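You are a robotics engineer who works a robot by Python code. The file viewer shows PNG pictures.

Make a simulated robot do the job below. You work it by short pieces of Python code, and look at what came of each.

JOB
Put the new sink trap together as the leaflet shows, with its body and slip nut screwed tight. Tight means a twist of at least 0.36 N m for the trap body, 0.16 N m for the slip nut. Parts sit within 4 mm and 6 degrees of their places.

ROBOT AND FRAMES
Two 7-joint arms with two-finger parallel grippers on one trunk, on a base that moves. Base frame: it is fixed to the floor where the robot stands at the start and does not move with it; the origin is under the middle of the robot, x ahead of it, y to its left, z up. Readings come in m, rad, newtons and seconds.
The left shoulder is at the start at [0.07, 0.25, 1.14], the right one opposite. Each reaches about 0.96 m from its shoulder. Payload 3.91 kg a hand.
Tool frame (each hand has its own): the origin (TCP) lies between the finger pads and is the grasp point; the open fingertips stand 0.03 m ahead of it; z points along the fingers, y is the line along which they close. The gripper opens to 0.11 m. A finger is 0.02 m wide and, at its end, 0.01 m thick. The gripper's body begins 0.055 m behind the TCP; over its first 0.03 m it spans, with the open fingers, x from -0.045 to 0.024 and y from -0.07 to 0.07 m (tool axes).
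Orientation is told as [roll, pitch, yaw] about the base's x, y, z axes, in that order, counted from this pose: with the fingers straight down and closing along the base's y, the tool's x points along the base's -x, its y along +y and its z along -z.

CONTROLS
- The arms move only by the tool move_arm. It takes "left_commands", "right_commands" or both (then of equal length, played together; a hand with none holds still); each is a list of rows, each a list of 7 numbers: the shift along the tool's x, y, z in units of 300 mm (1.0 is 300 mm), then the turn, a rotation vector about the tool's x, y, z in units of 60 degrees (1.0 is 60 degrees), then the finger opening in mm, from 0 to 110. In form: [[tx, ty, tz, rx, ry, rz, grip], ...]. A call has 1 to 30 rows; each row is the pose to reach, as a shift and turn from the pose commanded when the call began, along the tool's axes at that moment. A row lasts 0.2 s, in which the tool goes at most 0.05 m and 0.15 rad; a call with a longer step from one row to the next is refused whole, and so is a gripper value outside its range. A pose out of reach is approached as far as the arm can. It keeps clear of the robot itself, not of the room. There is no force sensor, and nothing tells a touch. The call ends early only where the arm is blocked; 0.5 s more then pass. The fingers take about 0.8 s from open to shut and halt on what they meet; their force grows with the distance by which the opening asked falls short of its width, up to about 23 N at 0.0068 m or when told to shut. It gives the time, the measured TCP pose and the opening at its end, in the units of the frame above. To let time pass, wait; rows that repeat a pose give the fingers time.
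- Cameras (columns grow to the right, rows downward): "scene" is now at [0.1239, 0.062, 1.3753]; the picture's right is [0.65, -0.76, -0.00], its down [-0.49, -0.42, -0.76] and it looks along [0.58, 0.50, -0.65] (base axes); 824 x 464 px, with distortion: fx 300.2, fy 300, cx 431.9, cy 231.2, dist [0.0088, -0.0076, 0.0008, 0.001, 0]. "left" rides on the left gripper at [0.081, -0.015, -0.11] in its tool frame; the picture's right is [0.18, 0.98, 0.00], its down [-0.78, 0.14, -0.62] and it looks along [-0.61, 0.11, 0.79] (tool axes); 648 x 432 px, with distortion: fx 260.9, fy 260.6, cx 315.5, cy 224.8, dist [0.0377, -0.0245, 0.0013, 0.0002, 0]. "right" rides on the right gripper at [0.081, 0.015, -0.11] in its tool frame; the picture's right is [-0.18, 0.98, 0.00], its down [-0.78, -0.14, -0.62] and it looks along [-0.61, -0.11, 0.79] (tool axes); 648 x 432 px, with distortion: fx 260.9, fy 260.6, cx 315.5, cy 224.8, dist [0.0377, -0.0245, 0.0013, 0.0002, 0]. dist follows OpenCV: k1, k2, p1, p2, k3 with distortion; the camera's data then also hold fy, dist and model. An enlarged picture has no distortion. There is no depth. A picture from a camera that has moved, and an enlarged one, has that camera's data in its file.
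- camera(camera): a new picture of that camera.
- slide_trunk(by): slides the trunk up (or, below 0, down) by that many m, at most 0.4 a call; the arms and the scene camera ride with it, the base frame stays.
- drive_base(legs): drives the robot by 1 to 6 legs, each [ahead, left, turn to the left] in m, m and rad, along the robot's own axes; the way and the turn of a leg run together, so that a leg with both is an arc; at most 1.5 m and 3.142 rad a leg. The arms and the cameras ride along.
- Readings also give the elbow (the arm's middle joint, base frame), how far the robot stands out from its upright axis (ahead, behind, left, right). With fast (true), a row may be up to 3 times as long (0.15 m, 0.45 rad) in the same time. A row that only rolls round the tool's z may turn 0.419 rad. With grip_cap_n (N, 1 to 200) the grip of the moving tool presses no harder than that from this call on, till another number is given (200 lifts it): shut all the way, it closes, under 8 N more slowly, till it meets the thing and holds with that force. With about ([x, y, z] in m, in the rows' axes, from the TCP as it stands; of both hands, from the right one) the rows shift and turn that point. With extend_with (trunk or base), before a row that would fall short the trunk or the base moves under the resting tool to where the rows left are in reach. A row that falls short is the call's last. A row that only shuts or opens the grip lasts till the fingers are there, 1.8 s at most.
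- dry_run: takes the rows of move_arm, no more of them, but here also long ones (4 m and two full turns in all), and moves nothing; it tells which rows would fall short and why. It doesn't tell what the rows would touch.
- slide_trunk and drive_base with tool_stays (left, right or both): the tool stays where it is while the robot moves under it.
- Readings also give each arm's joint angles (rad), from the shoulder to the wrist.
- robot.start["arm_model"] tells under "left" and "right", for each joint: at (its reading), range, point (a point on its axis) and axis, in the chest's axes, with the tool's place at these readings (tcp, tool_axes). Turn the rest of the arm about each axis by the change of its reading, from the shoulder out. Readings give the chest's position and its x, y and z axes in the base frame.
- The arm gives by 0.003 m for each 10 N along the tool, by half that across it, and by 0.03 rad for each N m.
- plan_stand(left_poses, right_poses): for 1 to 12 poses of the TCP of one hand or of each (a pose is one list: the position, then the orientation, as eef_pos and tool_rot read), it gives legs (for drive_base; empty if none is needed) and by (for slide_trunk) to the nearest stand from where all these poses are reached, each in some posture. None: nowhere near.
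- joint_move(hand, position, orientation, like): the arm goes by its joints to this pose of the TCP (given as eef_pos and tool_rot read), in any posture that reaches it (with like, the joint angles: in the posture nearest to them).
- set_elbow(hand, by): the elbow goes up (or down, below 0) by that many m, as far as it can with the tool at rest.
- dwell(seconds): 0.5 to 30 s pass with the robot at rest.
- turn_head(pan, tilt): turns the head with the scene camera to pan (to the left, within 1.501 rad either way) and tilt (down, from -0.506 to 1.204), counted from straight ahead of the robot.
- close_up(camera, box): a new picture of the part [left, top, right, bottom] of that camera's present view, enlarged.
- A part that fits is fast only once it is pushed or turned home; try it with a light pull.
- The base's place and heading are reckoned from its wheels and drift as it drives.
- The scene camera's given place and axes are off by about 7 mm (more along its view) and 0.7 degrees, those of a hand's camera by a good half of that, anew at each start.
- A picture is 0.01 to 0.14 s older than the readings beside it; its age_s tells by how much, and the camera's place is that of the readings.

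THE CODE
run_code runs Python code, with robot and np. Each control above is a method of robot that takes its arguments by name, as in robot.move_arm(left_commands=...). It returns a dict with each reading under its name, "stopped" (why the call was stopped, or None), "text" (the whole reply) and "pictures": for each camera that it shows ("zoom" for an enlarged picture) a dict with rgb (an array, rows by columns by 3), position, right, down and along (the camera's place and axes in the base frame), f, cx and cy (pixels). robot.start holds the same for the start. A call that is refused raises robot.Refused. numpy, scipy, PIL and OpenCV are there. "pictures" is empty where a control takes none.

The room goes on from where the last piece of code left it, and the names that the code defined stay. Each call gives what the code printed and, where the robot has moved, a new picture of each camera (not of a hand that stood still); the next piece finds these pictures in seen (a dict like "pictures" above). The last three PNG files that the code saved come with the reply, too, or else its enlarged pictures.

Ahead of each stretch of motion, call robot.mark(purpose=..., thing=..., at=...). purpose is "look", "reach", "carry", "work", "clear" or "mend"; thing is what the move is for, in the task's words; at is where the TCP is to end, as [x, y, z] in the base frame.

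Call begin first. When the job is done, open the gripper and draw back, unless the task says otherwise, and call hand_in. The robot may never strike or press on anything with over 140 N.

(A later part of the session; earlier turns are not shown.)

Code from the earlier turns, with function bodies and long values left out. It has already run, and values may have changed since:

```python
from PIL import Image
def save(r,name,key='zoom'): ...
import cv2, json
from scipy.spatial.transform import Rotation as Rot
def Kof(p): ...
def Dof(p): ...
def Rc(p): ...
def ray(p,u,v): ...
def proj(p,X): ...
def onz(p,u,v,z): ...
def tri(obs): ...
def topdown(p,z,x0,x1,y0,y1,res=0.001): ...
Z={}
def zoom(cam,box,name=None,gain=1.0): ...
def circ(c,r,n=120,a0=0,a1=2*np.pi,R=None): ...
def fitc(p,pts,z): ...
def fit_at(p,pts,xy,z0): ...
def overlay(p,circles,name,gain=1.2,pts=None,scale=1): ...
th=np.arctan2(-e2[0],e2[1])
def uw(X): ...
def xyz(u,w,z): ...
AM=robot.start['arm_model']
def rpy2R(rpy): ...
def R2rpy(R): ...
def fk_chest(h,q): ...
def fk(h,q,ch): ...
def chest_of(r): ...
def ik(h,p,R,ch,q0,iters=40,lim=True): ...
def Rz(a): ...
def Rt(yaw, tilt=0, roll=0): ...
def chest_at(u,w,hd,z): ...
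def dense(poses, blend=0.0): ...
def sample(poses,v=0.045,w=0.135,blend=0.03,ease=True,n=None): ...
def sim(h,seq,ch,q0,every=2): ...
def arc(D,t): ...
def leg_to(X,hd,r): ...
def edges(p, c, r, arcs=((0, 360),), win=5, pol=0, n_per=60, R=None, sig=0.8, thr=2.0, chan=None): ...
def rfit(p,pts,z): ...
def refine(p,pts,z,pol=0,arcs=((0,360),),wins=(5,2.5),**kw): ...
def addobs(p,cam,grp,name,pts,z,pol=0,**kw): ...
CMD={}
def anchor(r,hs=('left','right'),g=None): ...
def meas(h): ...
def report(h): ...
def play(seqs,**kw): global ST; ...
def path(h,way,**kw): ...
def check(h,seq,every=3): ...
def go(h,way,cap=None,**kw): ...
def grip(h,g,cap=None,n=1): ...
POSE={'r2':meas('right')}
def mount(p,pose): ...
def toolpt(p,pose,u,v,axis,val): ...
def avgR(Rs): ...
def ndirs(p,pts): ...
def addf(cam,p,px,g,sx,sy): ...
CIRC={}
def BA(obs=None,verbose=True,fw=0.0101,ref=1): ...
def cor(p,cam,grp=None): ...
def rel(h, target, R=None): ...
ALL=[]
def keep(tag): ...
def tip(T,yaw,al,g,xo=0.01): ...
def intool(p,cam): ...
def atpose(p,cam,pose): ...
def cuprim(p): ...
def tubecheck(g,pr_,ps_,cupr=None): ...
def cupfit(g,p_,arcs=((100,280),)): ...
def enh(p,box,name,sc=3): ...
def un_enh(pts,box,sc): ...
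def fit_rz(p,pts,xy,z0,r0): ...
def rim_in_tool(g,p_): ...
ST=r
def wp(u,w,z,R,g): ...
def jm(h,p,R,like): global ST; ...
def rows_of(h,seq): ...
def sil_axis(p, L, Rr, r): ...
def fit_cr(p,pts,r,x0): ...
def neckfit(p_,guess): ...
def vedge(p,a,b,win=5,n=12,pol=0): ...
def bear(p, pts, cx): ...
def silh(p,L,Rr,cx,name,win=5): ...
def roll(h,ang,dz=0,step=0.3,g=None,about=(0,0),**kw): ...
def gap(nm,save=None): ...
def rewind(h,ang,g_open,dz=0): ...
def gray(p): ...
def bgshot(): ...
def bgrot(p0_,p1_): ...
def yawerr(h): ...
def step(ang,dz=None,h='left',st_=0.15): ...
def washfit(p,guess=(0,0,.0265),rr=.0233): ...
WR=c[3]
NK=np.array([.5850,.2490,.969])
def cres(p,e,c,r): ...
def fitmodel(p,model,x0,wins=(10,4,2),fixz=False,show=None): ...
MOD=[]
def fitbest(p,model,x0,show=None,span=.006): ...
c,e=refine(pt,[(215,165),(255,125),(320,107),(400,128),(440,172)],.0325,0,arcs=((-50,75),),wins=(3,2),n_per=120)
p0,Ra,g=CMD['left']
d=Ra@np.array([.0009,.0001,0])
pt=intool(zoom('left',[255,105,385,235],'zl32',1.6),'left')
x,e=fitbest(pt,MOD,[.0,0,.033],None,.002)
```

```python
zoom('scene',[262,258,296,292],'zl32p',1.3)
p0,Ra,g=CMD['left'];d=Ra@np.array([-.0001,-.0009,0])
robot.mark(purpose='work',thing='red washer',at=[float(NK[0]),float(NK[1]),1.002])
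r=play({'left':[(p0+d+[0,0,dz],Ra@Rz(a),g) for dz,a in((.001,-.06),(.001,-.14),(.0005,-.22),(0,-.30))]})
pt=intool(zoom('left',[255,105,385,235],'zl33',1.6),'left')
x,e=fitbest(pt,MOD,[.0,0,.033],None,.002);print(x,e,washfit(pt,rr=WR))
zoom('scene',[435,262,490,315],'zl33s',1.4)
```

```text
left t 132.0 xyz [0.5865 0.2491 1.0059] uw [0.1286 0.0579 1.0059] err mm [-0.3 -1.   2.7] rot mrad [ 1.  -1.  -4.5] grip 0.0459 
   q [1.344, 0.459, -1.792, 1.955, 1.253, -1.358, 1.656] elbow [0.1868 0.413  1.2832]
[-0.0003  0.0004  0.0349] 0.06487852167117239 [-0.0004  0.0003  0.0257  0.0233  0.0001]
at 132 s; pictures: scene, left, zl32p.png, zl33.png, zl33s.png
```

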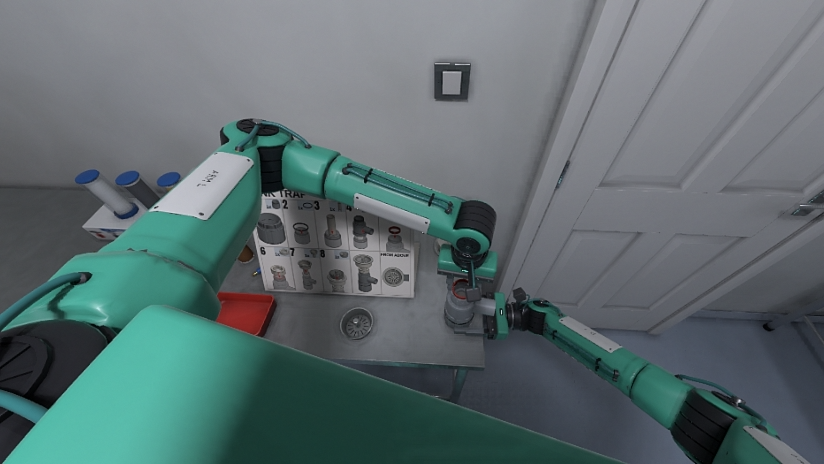

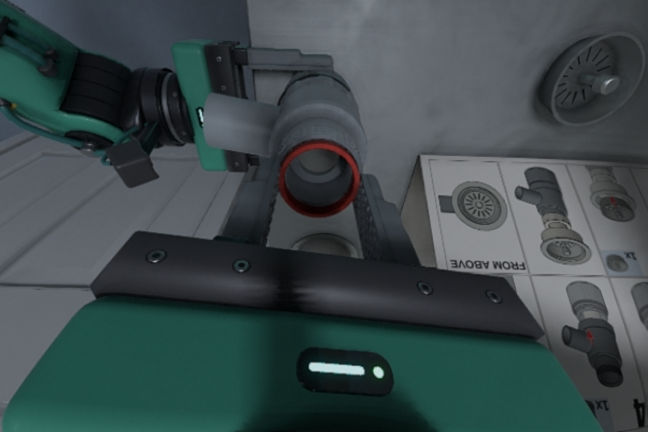

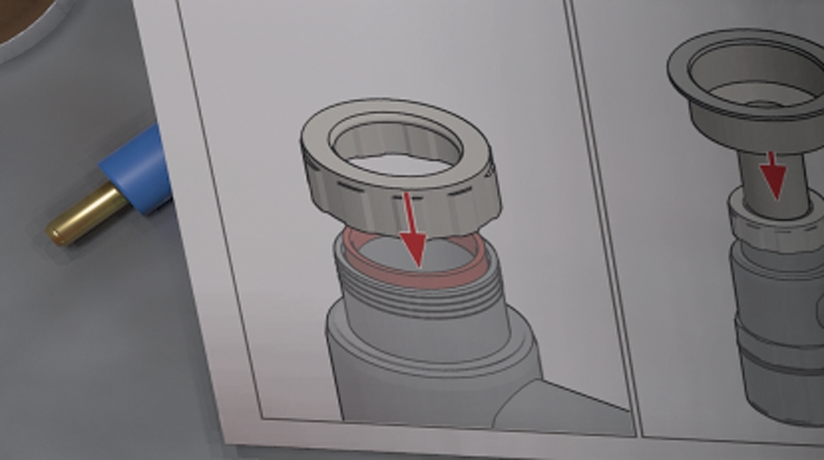

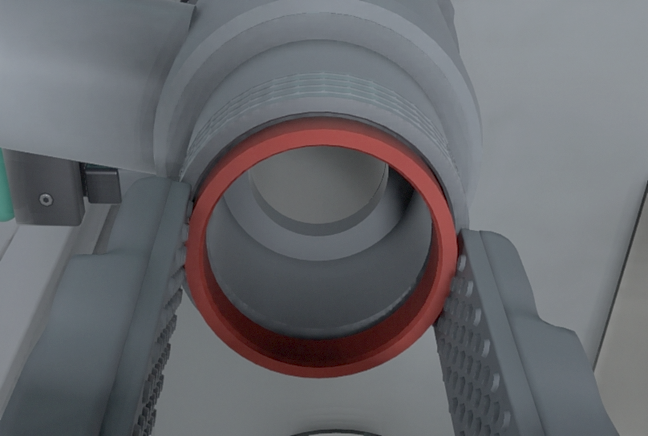

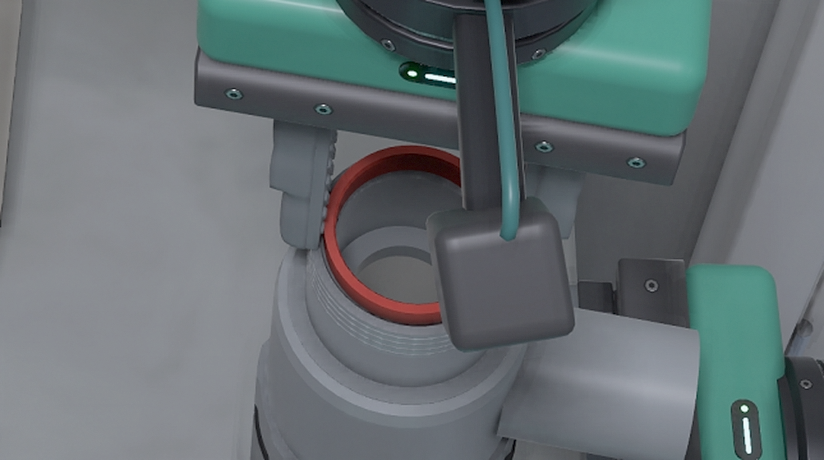

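```python
keep('l33');POSE['l33']=meas('left')
p=zoom('scene',[448,276,474,304],'zl33t',1.3)
p=zoom('left',[272,130,368,180],'zl33u',1.8)
enh(Z['zl32p'],(320,205,520,335),'a.png',4)
```

```text
at 132 s; pictures: zl33t.png, zl33u.png, a.png
```

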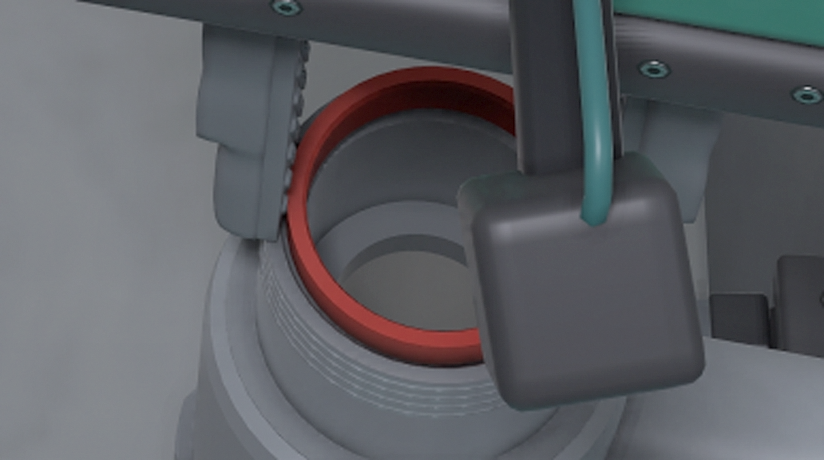

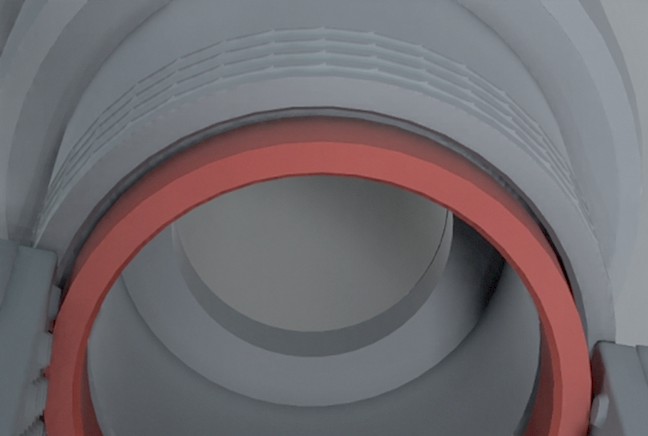

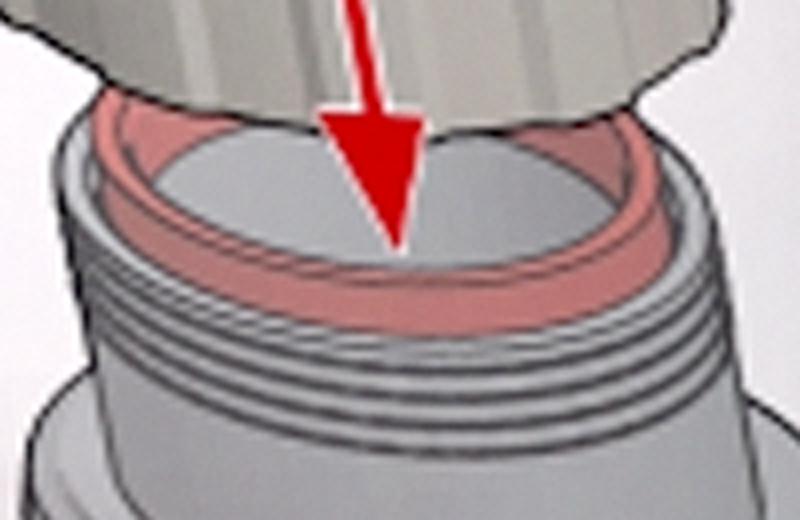

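```python
p0,Ra,g=CMD['left']
r=play({'left':[(p0+[0,0,.003],Ra,g),(p0+[0,0,.004],Ra,52),(p0+[0,0,.005],Ra,62),(p0+[0,0,.006],Ra,66)]},grip_cap_n=200);keep('l34');POSE['l34']=meas('left')
pt=intool(zoom('left',[255,105,385,235],'zl34',1.6),'left')
x,e=fitbest(pt,MOD,[.0,0,.036],None,.002);print(x,e,washfit(pt,(0,0,.029),rr=WR))
zoom('scene',[448,276,474,304],'zl34t',1.3)
```

```text
left t 133.4 xyz [0.5857 0.2505 1.0086] uw [0.1281 0.0594 1.0086] err mm [-1.1  0.4 -0.6] rot mrad [ 1.   1.  -4.5] grip 0.0664 
   q [1.346, 0.463, -1.789, 1.958, 1.258, -1.36, 1.655] elbow [0.1855 0.4143 1.2833]
[-0.0001  0.0001  0.0364] 0.06509894061124469 [ 0.001  -0.0005  0.0289  0.0233  0.    ]
at 133 s; pictures: scene, left, zl34.png, zl34t.png
```

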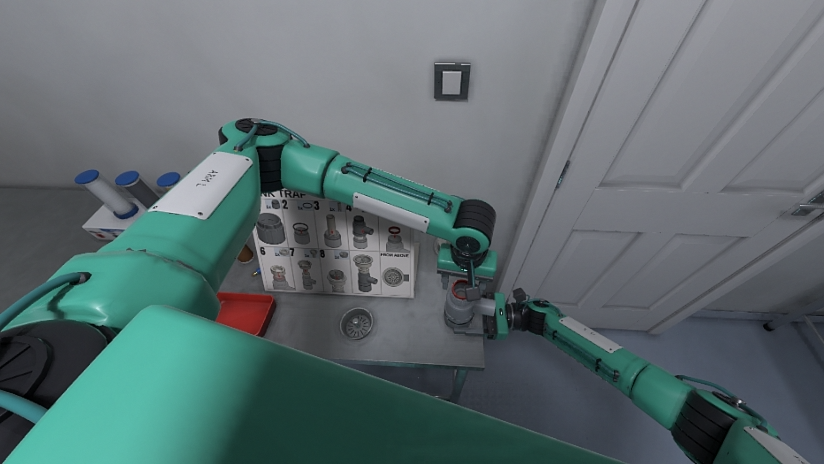

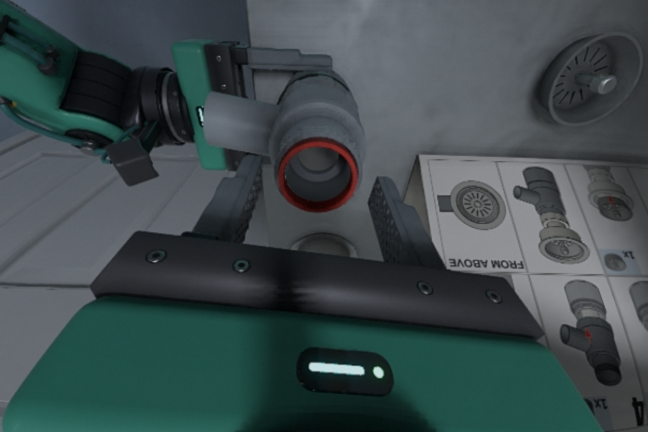

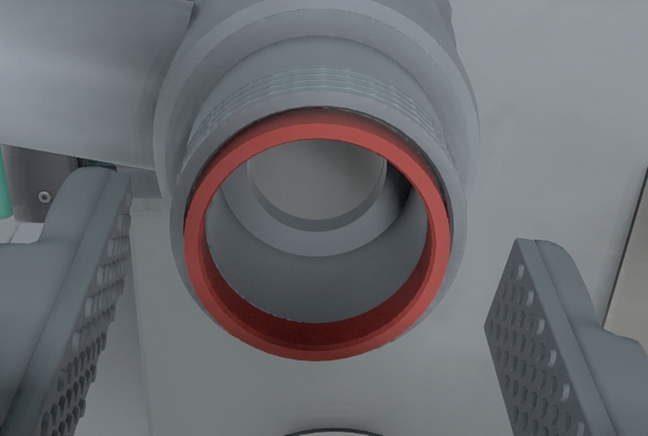

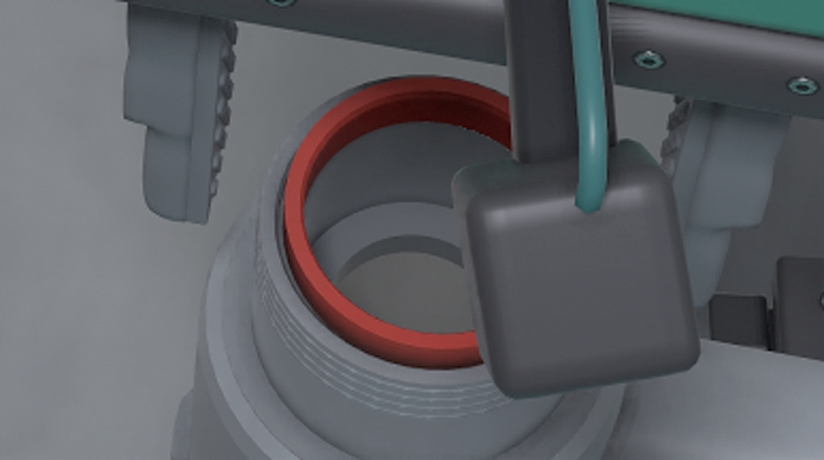

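```python
p=zoom('scene',[235,172,425,205],'zlf',1.0)
pl3=atpose([a for a in ALL if a[0]=='l3'][0][1]['left'],'left',POSE['l3'])
pbk=cor(Z['zl_back'],'left','l2')
Image.fromarray(cv2.resize(pl3['rgb'][200:380,480:620],None,fx=4,fy=4,interpolation=cv2.INTER_CUBIC)).save('a.png')
```

```text
at 133 s; pictures: zlf.png, a.png
```

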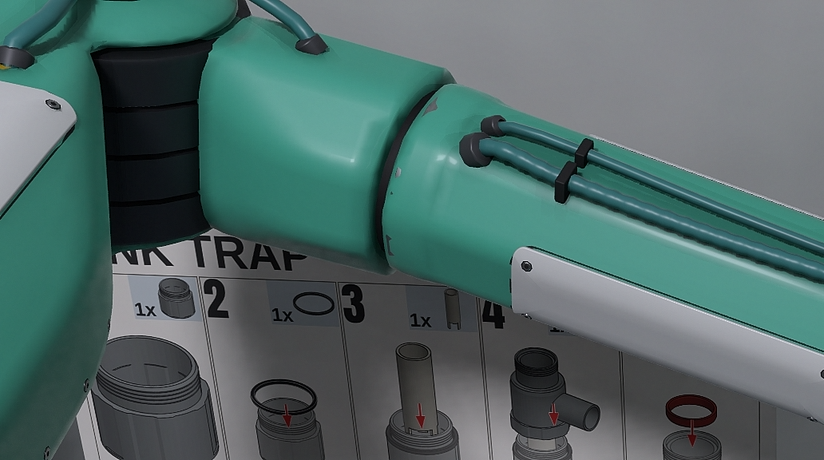

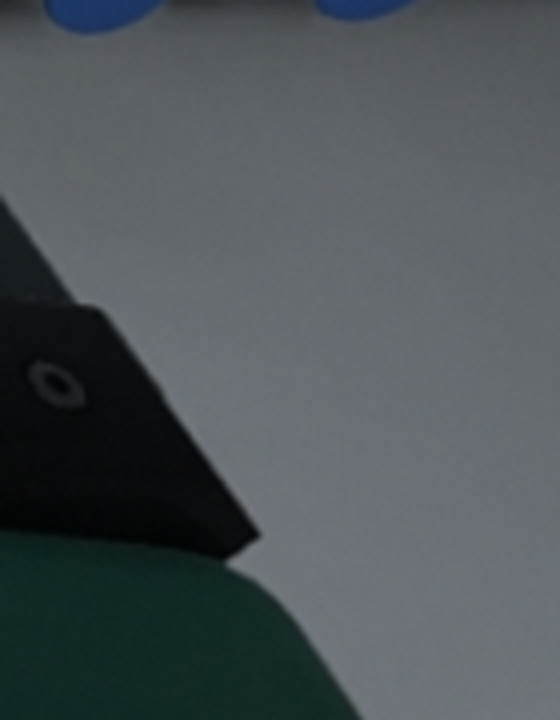

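```python
get=lambda t:[a for a in ALL if a[0]==t][0][1]
pl3=atpose(get('l4')['left'],'left',POSE['l3']);sc3=cor(get('l4')['scene'],'scene')
print(np.array(get('l4')['left']['position']),pl3['position'])
TLc,e=tri([(pbk,464,199),(cor(Z['zl4s'],'scene'),225,330),(pl3,553,335)]);print('top left',uw(TLc),e)
TRc,e=tri([(cor(Z['z1_top'],'scene','s1'),736,139),(sc3,414.5,189),(cor(get('l3')['left'],'left','l2'),112,200)]);print('top right',uw(TRc),e)
for px in((591,5),(575,130),(560,280)):
    o,d=ray(pl3,*px);print(uw(o+d*(1.085-o[2])/d[2]))
BLc=xyz(.166,.597,.8185);BRc=xyz(.174,.183,.8185)
tt=np.linspace(0,1,42)[:,None]
LEAF=np.vstack([TLc+(TRc-TLc)*tt,TLc+(BLc-TLc)*tt,TRc+(BRc-TRc)*tt])
def segd(P,a,b):
    t=np.clip((P-a)@(b-a)/((b-a)@(b-a)),0,1);return np.linalg.norm(P-(a+t[:,None]*(b-a)),axis=1),t
def clear(h,q,ch):
    p_,R_,pts=fk(h,q,ch);w_=pts[5];ax=(pts[4]-w_)/np.linalg.norm(pts[4]-w_)
    d,t=segd(LEAF,w_,w_+ax*.37);c1=(d-(.040+.016*np.clip((t*.37-.08)/.17,0,1))).min()
    d,t=segd(LEAF,w_,w_+R_[:,2]*.09);c2=(d-.048).min()
    return min(c1,c2),c1,c2
for cen in((-.3235,.121,-14),(-.31,.2,-20),(-.31,.24,-27),(-.31,.3,-27)):
  for zs in(1.28,1.356,1.42):
    chx=chest_at(*cen,zs);best=None
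    for tl in(0,-8):
      for q3 in(-2.0,-2.2,-2.4,-2.55):
        rg=AM['left']['range'];old=rg[2];rg[2]=[q3-.011,q3+.011]
        q,e=ik('left',np.array([.806,.757,.853]),Rt(90)@Rot.from_euler('x',np.radians(tl)).as_matrix(),chx,[1.5,.5,q3,1.1,1.5,-.9,2],60);rg[2]=old
        if e<1e-3:
            c=clear('left',q,chx)
            if best is None or c[0]>best[0][0]:best=(c,tl,q,uw(fk('left',q,chx)[2][5]))
      if best is not None and tl==0: print(cen,zs,np.round(best[0],3),np.round(best[2],2))
```

```text
[0.807  0.5516 1.1881] [0.8099 0.5571 1.1866]
top left [0.3194 0.5978 1.0797] [np.float64(0.008690323630922514), np.float64(0.004171349609795124), np.float64(0.012584332522606972)]
top right [0.3241 0.182  1.0823] [np.float64(0.0007809663639063125), np.float64(0.0008774238980755788), np.float64(0.00023530969592132069)]
[0.3272 0.3509 1.085 ]
[0.3282 0.3926 1.085 ]
[0.3241 0.4916 1.085 ]
(-0.3235, 0.121, -14) 1.28 [0.006 0.006 0.075] [ 1.6   0.79 -2.55  0.96  2.27 -0.86  1.71]
(-0.3235, 0.121, -14) 1.356 [0.012 0.012 0.075] [ 1.4   0.69 -2.55  0.76  2.44 -0.8   1.58]
(-0.3235, 0.121, -14) 1.42 [0.008 0.008 0.075] [ 1.18  0.56 -2.55  0.45  2.66 -0.84  1.43]
(-0.31, 0.2, -20) 1.28 [0.018 0.018 0.075] [ 1.69  0.9  -2.55  1.22  2.06 -0.8   1.99]
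(-0.31, 0.2, -20) 1.356 [0.027 0.027 0.075] [ 1.49  0.81 -2.55  1.05  2.21 -0.69  1.88]
(-0.31, 0.2, -20) 1.42 [0.03  0.03  0.075] [ 1.32  0.71 -2.55  0.86  2.4  -0.65  1.74]
(-0.31, 0.24, -27) 1.28 [0.022 0.022 0.075] [ 1.73  1.06 -2.55  1.34  1.93 -0.79  2.13]
(-0.31, 0.24, -27) 1.356 [0.034 0.034 0.075] [ 1.53  0.95 -2.55  1.18  2.09 -0.65  2.03]
(-0.31, 0.24, -27) 1.42 [0.039 0.039 0.075] [ 1.35  0.84 -2.55  1.01  2.29 -0.58  1.89]
(-0.31, 0.3, -27) 1.28 [0.028 0.028 0.075] [ 1.72  0.96 -2.55  1.36  1.93 -0.77  2.25]
(-0.31, 0.3, -27) 1.356 [0.038 0.038 0.075] [ 1.54  0.86 -2.55  1.21  2.05 -0.65  2.16]
(-0.31, 0.3, -27) 1.42 [0.041 0.041 0.075] [ 1.37  0.76 -2.55  1.03  2.23 -0.58  2.03]
at 133 s; pictures: none, as the robot has not moved
```

```python
TLc=xyz(.324,.597,1.083);LEAF=np.vstack([TLc+(TRc-TLc)*tt,TLc+(BLc-TLc)*tt,TRc+(BRc-TRc)*tt])
ch3=chest_at(-.315,.25,-25,1.356)
pr_,Rr_=meas('right');q,e=ik('right',pr_,Rr_,ch3,ST['right_joint angles'],80);print('right in new stand',np.round(q,2),e,uw(fk('right',q,ch3)[2][3]))
q,e=ik('left',np.array([.585,.249,1.0]),Rt(40),ch3,[1.3,.3,-1.8,1.9,1.3,-1.3,2.7],80);print('left at cup',np.round(q,2),e)
robot.mark(purpose='clear',thing='red washer',at=[.585,.255,1.09])
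r=go('left',[(CMD['left'][0]+[0,0,.085],Rt(15),80)])
zoom('scene',[440,265,485,310],'zl35t',1.3)
leg=leg_to(xyz(-.315,.25,0),th+np.radians(-25),ST);print(leg)
robot.mark(purpose='reach',thing='slip nut',at=[.806,.757,.853])
r=robot.drive_base(legs=[leg],tool_stays='right');print(r['text']);ST=r;anchor(ST);keep('s3')
```

```text
right in new stand [ 0.72  0.3  -1.43  0.85 -0.47  1.35 -2.18] 3.0970514129318234e-06 [-0.1672 -0.2044  1.0671]
left at cup [ 1.37  0.36 -1.79  1.82  1.32 -1.34  2.64] 5.3740847271100166e-05
left t 134.7 xyz [0.5871 0.2496 1.0937] uw [0.1293 0.0583 1.0937] err mm [ 0.3 -0.5 -0.5] rot mrad [1.4 1.8 1.4] grip 0.0804 
   q [1.452, 0.483, -1.677, 2.037, 1.398, -1.477, 2.073] elbow [0.1912 0.4222 1.3226]
[-0.0353047113284385, 0.12459859055914584, -0.190511491218683]
clock: 137.8
left_eef_pos: [0.5681, 0.2887, 1.0928]
left_tool_rot: [0.0, -0.001, 0.252]
left_grip_width: 0.0804
left_joint angles: [1.452, 0.483, -1.677, 2.037, 1.398, -1.477, 2.072]
left_elbow: [0.6333, 0.6489, 1.3237]
right_eef_pos: [0.5888, 0.2298, 0.8417]
right_tool_rot: [-0.021, 1.537, -1.412]
right_grip_width: 0.0747
right_joint angles: [0.705, 0.283, -1.421, 0.817, -0.485, 1.361, -2.204]
right_elbow: [0.3422, -0.0593, 1.0741]
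trunk travel left (down, up): [-0.804, 0.136]
robot x, y, heading: [0.1133, 0.3547, -0.252]
stands out: [0.635, 0.29, 0.488, 0.419]
chest position: [0.1178, 0.3527, 1.3694]
chest axes: [[0.9683, -0.2498, -0.0038], [0.2498, 0.9683, -0.0008], [0.0038, -0.0002, 1.0]]
head pan, tilt: [0.302, 0.902]
at 138 s; pictures: scene, left, zl35t.png
```

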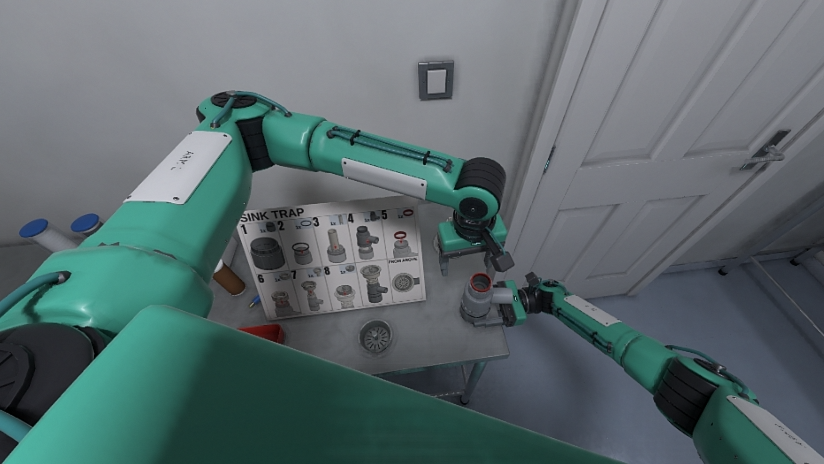

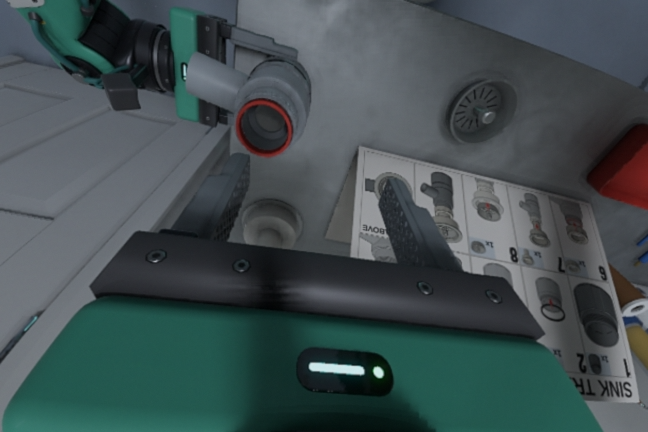

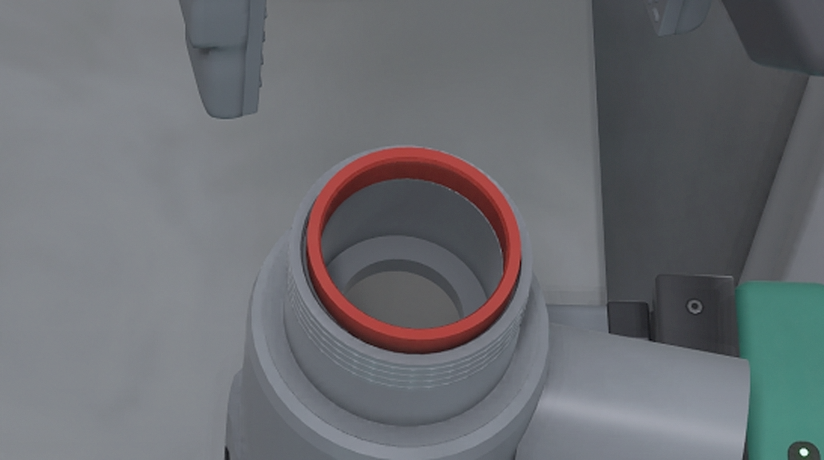

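```python
POSE['l36']=meas('left')
p=zoom('scene',[345,305,410,365],'zs3_str',1.3);ps=cor(p,'scene')
c,e=refine(ps,CIRC['str_in'],CIRC['str_in'][2],1,wins=(14,6,2));print('strainer',c,CIRC['str_in'])
p=zoom('left',[225,75,320,170],'zl36',1.4);pl=atpose(p,'left',POSE['l36'])
c,e=refine(pl,[.586,.249,.979,.0233],.979,0,wins=(25,6,2),chan=(1,-.5,-.5));print('washer',c)
print('leaflet BR',uw(onz(cor(seen['scene'],'scene'),426,300.5,.8185)),'table corner',uw(onz(cor(seen['scene'],'scene'),508.5,353,.8185)))
ch=chest_of(ST);ql=np.array(ST['left_joint angles'])
PN=xyz(.415,.517,1.19)
rg=AM['left']['range'];old=rg[2];rg[2]=[-2.42,-2.40];qg,e=ik('left',PN,Rt(85),ch,[1.9,.9,-2.41,1.4,2,-1.1,2],80);rg[2]=old;print(qg,e)
for t in np.linspace(0,1,9):
    q=ql+(qg-ql)*t;p_,R_,pts=fk('left',q,ch);print(np.round(t,2),uw(p_+.03*R_[:,2]),uw(pts[3]),np.round(np.degrees(R2rpy(R_))))
q=qg
for z in(1.15,1.1,1.05,1.0,.95,.9,.853):
    q,e=ik('left',np.array([.806,.757,z]),Rt(85),ch,q);print(z,np.round(q,2),round(e,4),np.round(clear('left',q,ch),3))
```

```text
strainer [0.499  0.4976 0.843  0.0385 0.    ] [0.499  0.4988 0.843  0.0384]
washer [0.587  0.2471 0.979  0.0222 0.0002]
leaflet BR [0.1744 0.1804 0.8185] table corner [ 0.0081 -0.0034  0.8185]
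[ 2.2429  1.2396 -2.41    1.5888  1.776  -1.3763  2.1606] 2.3942339913123136e-05
0.0 [0.1143 0.1    1.0656] [0.2495 0.442  1.3247] [ 0. -0. 14.]
0.12 [0.1792 0.1395 1.0697] [0.2502 0.479  1.3591] [ 3. -3. 24.]
0.25 [0.2388 0.1852 1.0809] [0.2445 0.517  1.3899] [ 5. -6. 33.]
0.38 [0.291  0.2362 1.0967] [0.2328 0.5556 1.416 ] [ 5. -8. 43.]
0.5 [0.3343 0.2913 1.1148] [0.2161 0.594  1.4362] [ 5. -9. 54.]
0.62 [0.3681 0.3488 1.1324] [0.1953 0.6314 1.4499] [ 3. -9. 65.]
0.75 [0.3924 0.4069 1.1472] [0.1714 0.667  1.4565] [ 2. -7. 75.]
0.88 [0.4076 0.4637 1.1569] [0.1456 0.7    1.4557] [ 0. -4. 86.]
1.0 [0.415 0.517 1.16 ] [0.1192 0.7297 1.4475] [-0.  0. 96.]
1.15 [ 2.13  1.18 -2.42  1.5   1.81 -1.27  2.11] 0.0 [0.154 0.241 0.154]
1.1 [ 2.03  1.16 -2.43  1.48  1.81 -1.16  2.11] 0.0 [0.115 0.196 0.115]
1.05 [ 1.92  1.13 -2.44  1.44  1.82 -1.05  2.1 ] 0.0 [0.084 0.154 0.084]
1.0 [ 1.81  1.08 -2.44  1.39  1.84 -0.95  2.09] 0.0 [0.067 0.115 0.067]
0.95 [ 1.68  1.03 -2.43  1.32  1.88 -0.85  2.06] 0.0 [0.065 0.081 0.065]
0.9 [ 1.55  0.98 -2.41  1.22  1.93 -0.77  2.02] 0.0 [0.051 0.051 0.065]
0.853 [ 1.42  0.92 -2.37  1.11  1.99 -0.72  1.97] 0.0 [0.023 0.023 0.072]
at 138 s; pictures: zs3_str.png, zl36.png
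```

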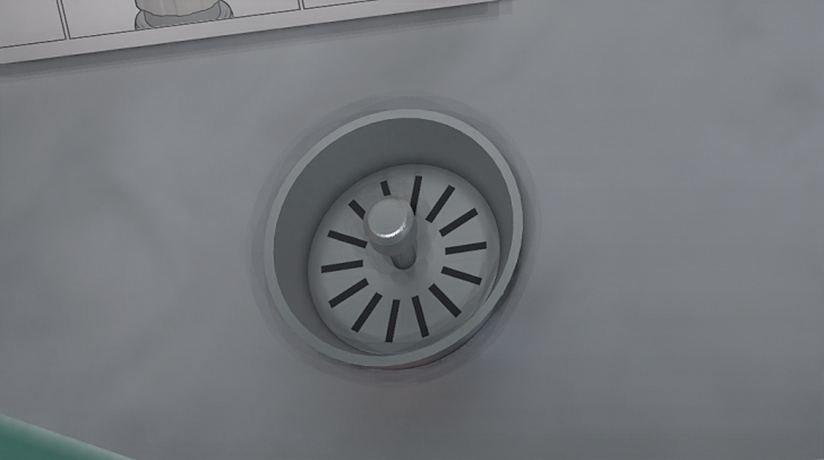

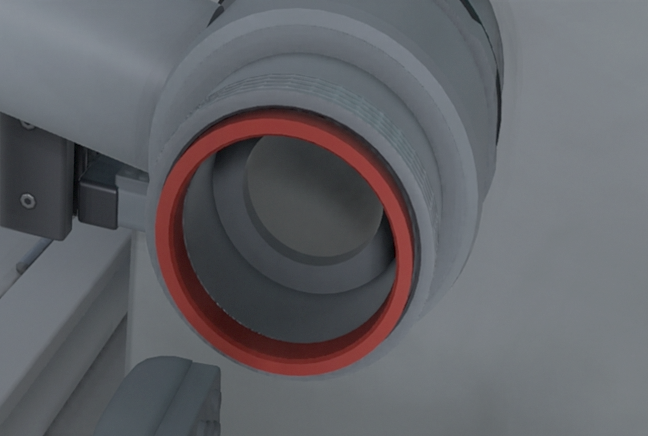

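```python
CMD['left']=(CMD['left'][0],Rt(np.degrees(R2rpy(CMD['left'][1])[2]-th)),CMD['left'][2])
r=go('left',[(xyz(.2,.2,1.19),Rt(30),84)])
rg[2]=[-2.49,-2.47];qg,e=ik('left',PN,Rt(85),ch,[1.9,.9,-2.48,1.4,2,-1.1,2],80);rg[2]=old
r=jm('left',PN,Rt(85),qg)
r=go('left',[(np.array([.806,.757,1.14])),([.806,.757,.97])],blend=0.02);keep('l37');POSE['l37']=meas('left')
print(np.round(clear('left',ST['left_joint angles'],chest_of(ST)),3))
zoom('left',[270,70,360,160],'zl37',1.6)
```

```text
left t 139.8 xyz [0.6317 0.3988 1.1913] uw [0.2004 0.1968 1.1913] err mm [ 1.  -3.1  1.3] rot mrad [-0.6  0.8 -4.4] grip 0.0842 
   q [1.59, 0.798, -1.552, 2.086, 1.595, -1.593, 2.243] elbow [0.2338 0.5673 1.3764]
None
left t 141.9 xyz [0.7835 0.7516 1.1887] uw [0.4141 0.5159 1.1887] err mm [-0.7 -1.2 -1.3] rot mrad [ 1.1 -0.9 -0.4] grip 0.0842 
   q [2.218, 1.26, -2.358, 1.609, 1.749, -1.398, 2.178] elbow [0.1133 0.7362 1.4414]
left t 144.2 xyz [0.8072 0.7574 0.9718] uw [0.4385 0.5173 0.9718] err mm [1.2 0.4 1.8] rot mrad [ 0.9  1.1 -0.4] grip 0.0842 
   q [1.585, 1.133, -2.159, 1.368, 1.705, -1.004, 2.115] elbow [0.167  0.69   1.3568]
[0.064 0.095 0.064]
at 144 s; pictures: scene, left, zl37.png
```

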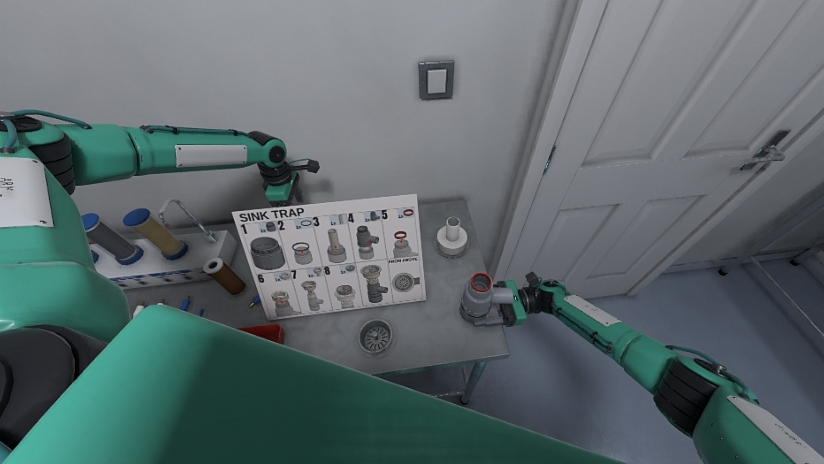

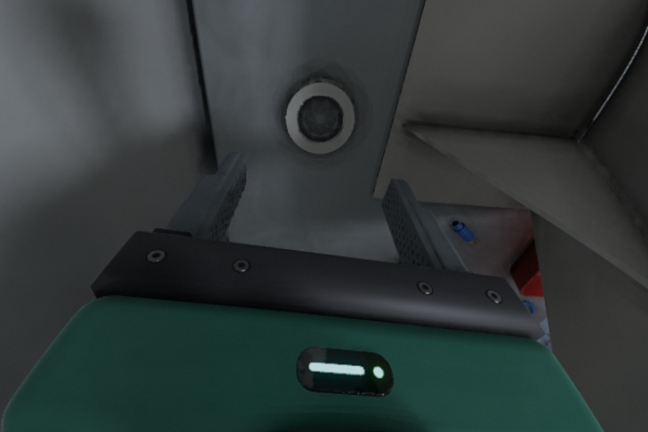

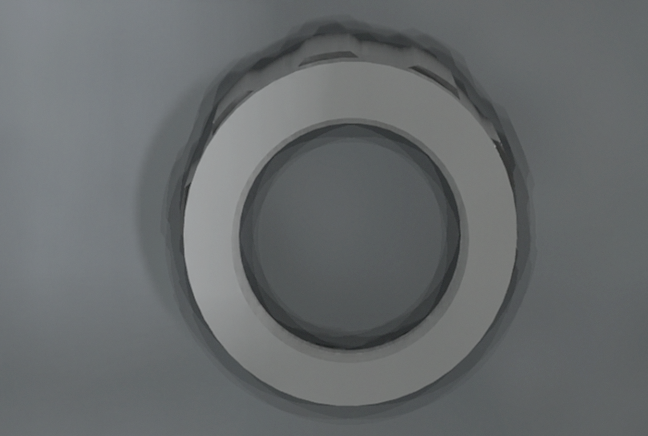

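```python
pn=atpose(Z['zl37'],'left',POSE['l37'])
for z in(.835,.8375,.84):
    c,e=refine(pn,[(183,232),(232,110),(350,61),(468,110),(517,232),(468,355),(350,406),(232,355)],z,-1,wins=(4,2));print(c)
pn4=atpose(Z['zl4n'],'left',POSE['l4'])
for z in(.835,.8375,.84):
    c4,e=refine(pn4,[(158,262),(205,172),(320,127),(420,140),(480,275),(420,345),(310,377),(205,345)],z,-1,wins=(4,2));print('l4',c4)
ch=chest_of(ST)
for q3 in(-2.0,-2.1,-2.2,-2.3,-2.4,-2.5):
    rg[2]=[q3-.011,q3+.011];q,e=ik('left',np.array([.806,.757,.855]),Rt(85),ch,ST['left_joint angles'],80);rg[2]=old
    q2,_=ik('left',np.array([.806,.757,.97]),Rt(85),ch,q)
    print(q3,np.round(clear('left',q,ch),3),uw(fk('left',q,ch)[2][3]),'elbow now',uw(fk('left',q2,ch)[2][3]))
```

```text
[0.8051 0.7543 0.835  0.0309 0.    ]
[0.8053 0.7536 0.8375 0.0306 0.    ]
[0.8056 0.7529 0.84   0.0303 0.    ]
l4 [0.8055 0.7576 0.835  0.0309 0.    ]
l4 [0.8056 0.7554 0.8375 0.0306 0.    ]
l4 [0.8056 0.7532 0.84   0.0303 0.    ]
-2.0 [0.011 0.011 0.071] [0.1872 0.6469 1.2857] elbow now [0.1668 0.6907 1.3445]
-2.1 [0.015 0.015 0.071] [0.193  0.6407 1.2947] elbow now [0.1717 0.6854 1.356 ]
-2.2 [0.018 0.018 0.071] [0.1987 0.6338 1.3033] elbow now [0.1767 0.6789 1.368 ]
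-2.3 [0.022 0.022 0.071] [0.2045 0.6258 1.3121] elbow now [0.1824 0.6707 1.3807]
-2.4 [0.025 0.025 0.071] [0.2105 0.6164 1.3207] elbow now [0.1886 0.6603 1.3943]
-2.5 [0.028 0.028 0.071] [0.2165 0.6058 1.3291] elbow now [0.1922 0.6536 1.4021]
at 144 s; pictures: none, as the robot has not moved
```

```python
r=robot.set_elbow(hand='left',by=0.045);ST=r;report('left')
NUT=np.array([.8054,.7533,.8385])
r=go('left',[(rel('left',[NUT[0],NUT[1],.885]),None,82)],v=0.035)
print(np.round(clear('left',ST['left_joint angles'],chest_of(ST)),3))
keep('l38');POSE['l38']=meas('left')
zoom('left',[255,90,385,220],'zl38',1.6);zoom('scene',[190,150,320,240],'zl38s',1.2)
```

```text
left t 145.4 xyz [0.8084 0.7591 0.9707] uw [0.44   0.5187 0.9707] err mm [2.4 2.1 0.7] rot mrad [ 0.9  1.1 -0.4] grip 0.0842 
   q [1.808, 1.025, -2.557, 1.368, 1.923, -0.845, 2.066] elbow [0.188  0.6598 1.4036]
left t 146.7 xyz [0.8036 0.7507 0.8852] uw [0.4337 0.5114 0.8852] err mm [ 0.6 -0.5  0.9] rot mrad [-2.3  2.8 -0.4] grip 0.0821 
   q [1.403, 1.021, -2.178, 1.232, 1.766, -0.836, 2.082] elbow [0.1913 0.6518 1.3215]
[0.034 0.034 0.058]
at 147 s; pictures: scene, left, zl38.png, zl38s.png
```

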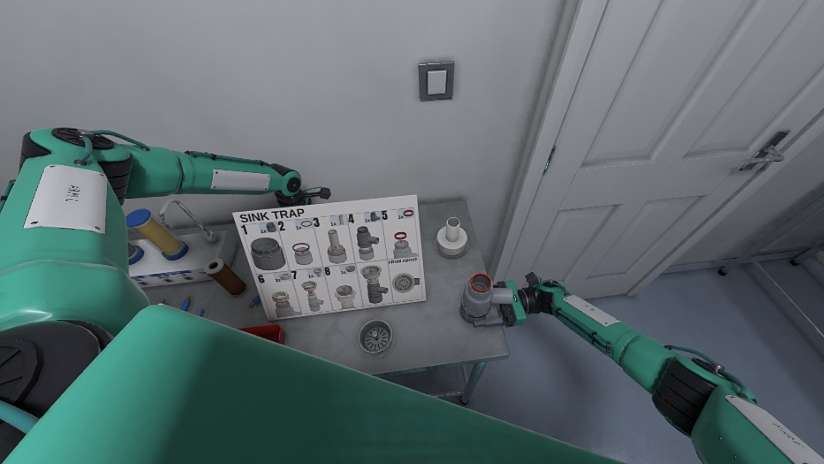

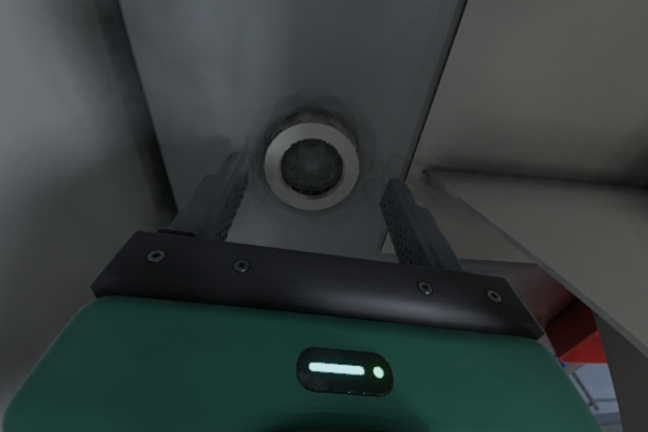

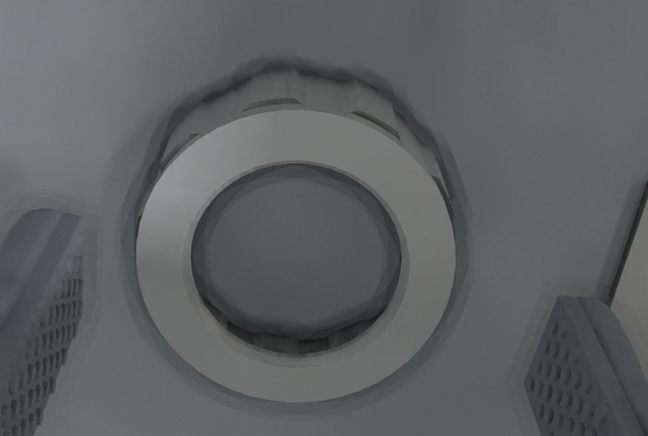

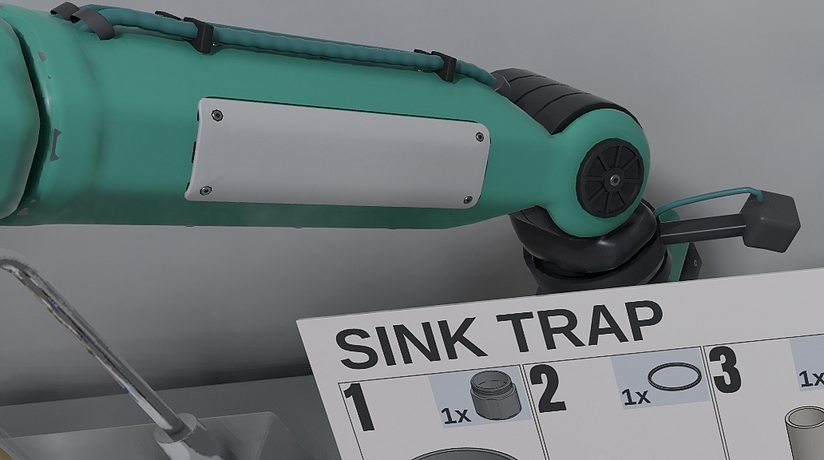

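```python
pt=intool(Z['zl38'],'left')
def nutfit(pt,guess,wins=(10,4,2),rr=.0305):
    c,e=refine(pt,[*guess,rr],guess[2],-1,wins=wins,arcs=((110,250),(-50,50)));o=pt['position'][2];z=o+(guess[2]-o)*rr/c[3];return fitc(pt,e,z)
c0=fitc(pt,[(137,255),(185,150),(300,109),(410,148),(455,255),(410,360),(297,402),(185,360)],.0467)
n=nutfit(pt,c0[:3],(4,2));print(n)
p0,Ra,g=CMD['left']
r=go('left',[(p0+Ra@np.array([n[0],n[1],n[2]-.0185]),None,78)],v=0.012)
print(np.round(clear('left',ST['left_joint angles'],chest_of(ST)),3))
pt=intool(zoom('left',[245,105,395,250],'zl39',1.6),'left');print(nutfit(pt,[0,0,.0185]))
zoom('scene',[190,150,320,240],'zl39s',1.2)
```

```text
[-0.0023 -0.0038  0.046   0.0305  0.    ]
left t 148.4 xyz [0.807  0.7531 0.856 ] uw [0.4375 0.5131 0.856 ] err mm [ 0.4 -0.7 -0.8] rot mrad [-3.4  3.7  0.6] grip 0.0781 
   q [1.306, 0.981, -2.112, 1.141, 1.787, -0.817, 2.033] elbow [0.191  0.6434 1.2992]
[0.018 0.018 0.068]
[-0.0008  0.0012  0.0183  0.0305  0.    ]
at 148 s; pictures: scene, left, zl39.png, zl39s.png
```

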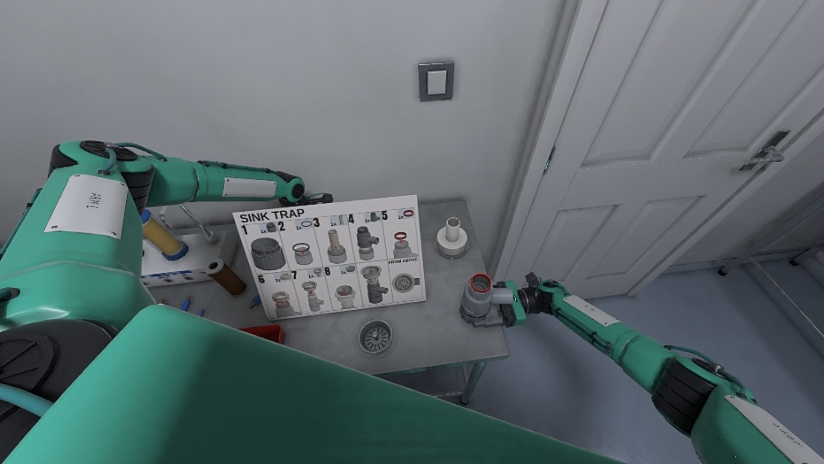

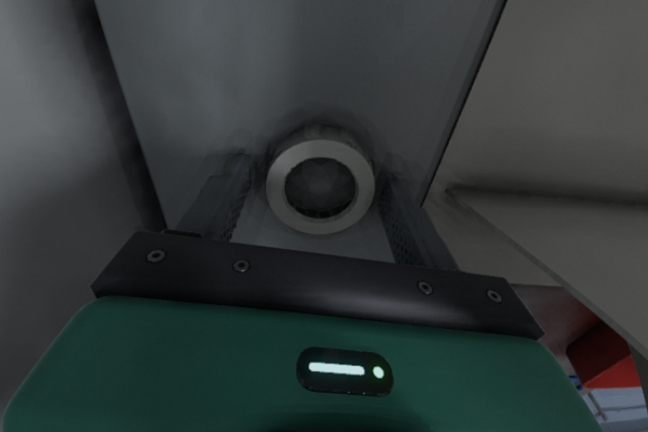

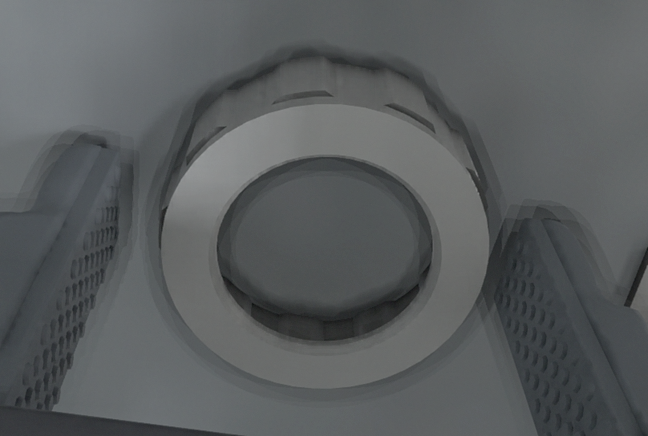

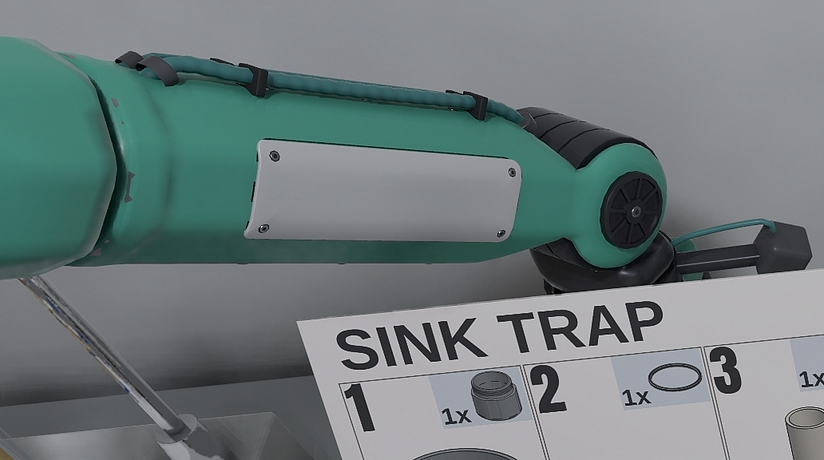

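```python
r=grip('left',0,cap=14)
pt=intool(zoom('left',[245,105,395,250],'zl40',1.6),'left');nt=nutfit(pt,[0,0,.0185]);print(nt)
p0,Ra,g=CMD['left'];NK=np.array([.5865,.2475,.975])
seq=path('left',[p0+[0,0,.15],(xyz(.43,.49,1.165),Rt(83)),(xyz(.27,.27,1.165),Rt(65)),([NK[0],NK[1],1.09],Rt(48)),[NK[0],NK[1],1.03]],blend=0.03)
q=check('left',seq)
robot.mark(purpose='carry',thing='slip nut',at=[float(NK[0]),float(NK[1]),1.008])
r=play({'left':seq});keep('l41');POSE['l41']=meas('left')
zoom('left',[245,85,395,250],'zl41',1.6);zoom('scene',[450,255,510,320],'zl41s',1.3)
```

```text
left t 149.3 xyz [0.807  0.7532 0.8565] uw [0.4375 0.5132 0.8565] err mm [ 0.4 -0.6 -0.3] rot mrad [ 1.   0.1 -1.4] grip 0.0613 
   q [1.307, 0.983, -2.114, 1.145, 1.778, -0.817, 2.04] elbow [0.191  0.6434 1.2992]
[-0.0017  0.0002  0.0188  0.0305  0.    ]
0 [0.437 0.514 0.888] q [ 1.37  1.02 -2.12  1.19  1.76 -0.86  2.06] elbow [0.189 0.651 1.316] 
3 [0.437 0.512 1.02 ] q [ 1.64  1.17 -2.11  1.42  1.68 -1.11  2.13] elbow [0.161 0.697 1.374] 
6 [0.429 0.49  1.15 ] q [ 1.87  1.22 -2.05  1.54  1.68 -1.38  2.17] elbow [0.143 0.715 1.409] 
9 [0.355 0.387 1.165] q [ 1.9   1.15 -2.03  1.81  1.66 -1.38  2.36] elbow [0.159 0.694 1.422] 
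12 [0.277 0.28  1.164] q [ 1.88  0.96 -2.01  1.98  1.66 -1.34  2.55] elbow [0.198 0.632 1.438] 
15 [0.206 0.173 1.131] q [ 1.79  0.68 -1.98  2.01  1.62 -1.25  2.72] elbow [0.238 0.524 1.435] 
18 [0.136 0.068 1.092] q [ 1.7   0.37 -1.96  1.91  1.57 -1.21  2.81] elbow [0.247 0.397 1.412] 
20 [0.128 0.056 1.03 ] q [ 1.6   0.3  -2.01  1.84  1.48 -1.14  2.82] elbow [0.246 0.372 1.375] 
21 rows; every row is in reach
left t 154.6 xyz [0.5847 0.2487 1.0289] uw [0.1267 0.0578 1.0289] err mm [-1.8  1.2 -1.1] rot mrad [ 3.7 -3.5  1.4] grip 0.0613 
   q [1.62, 0.302, -2.021, 1.862, 1.478, -1.143, 2.845] elbow [0.244  0.3749 1.378 ]
at 155 s; pictures: scene, left, zl40.png, zl41.png, zl41s.png
```

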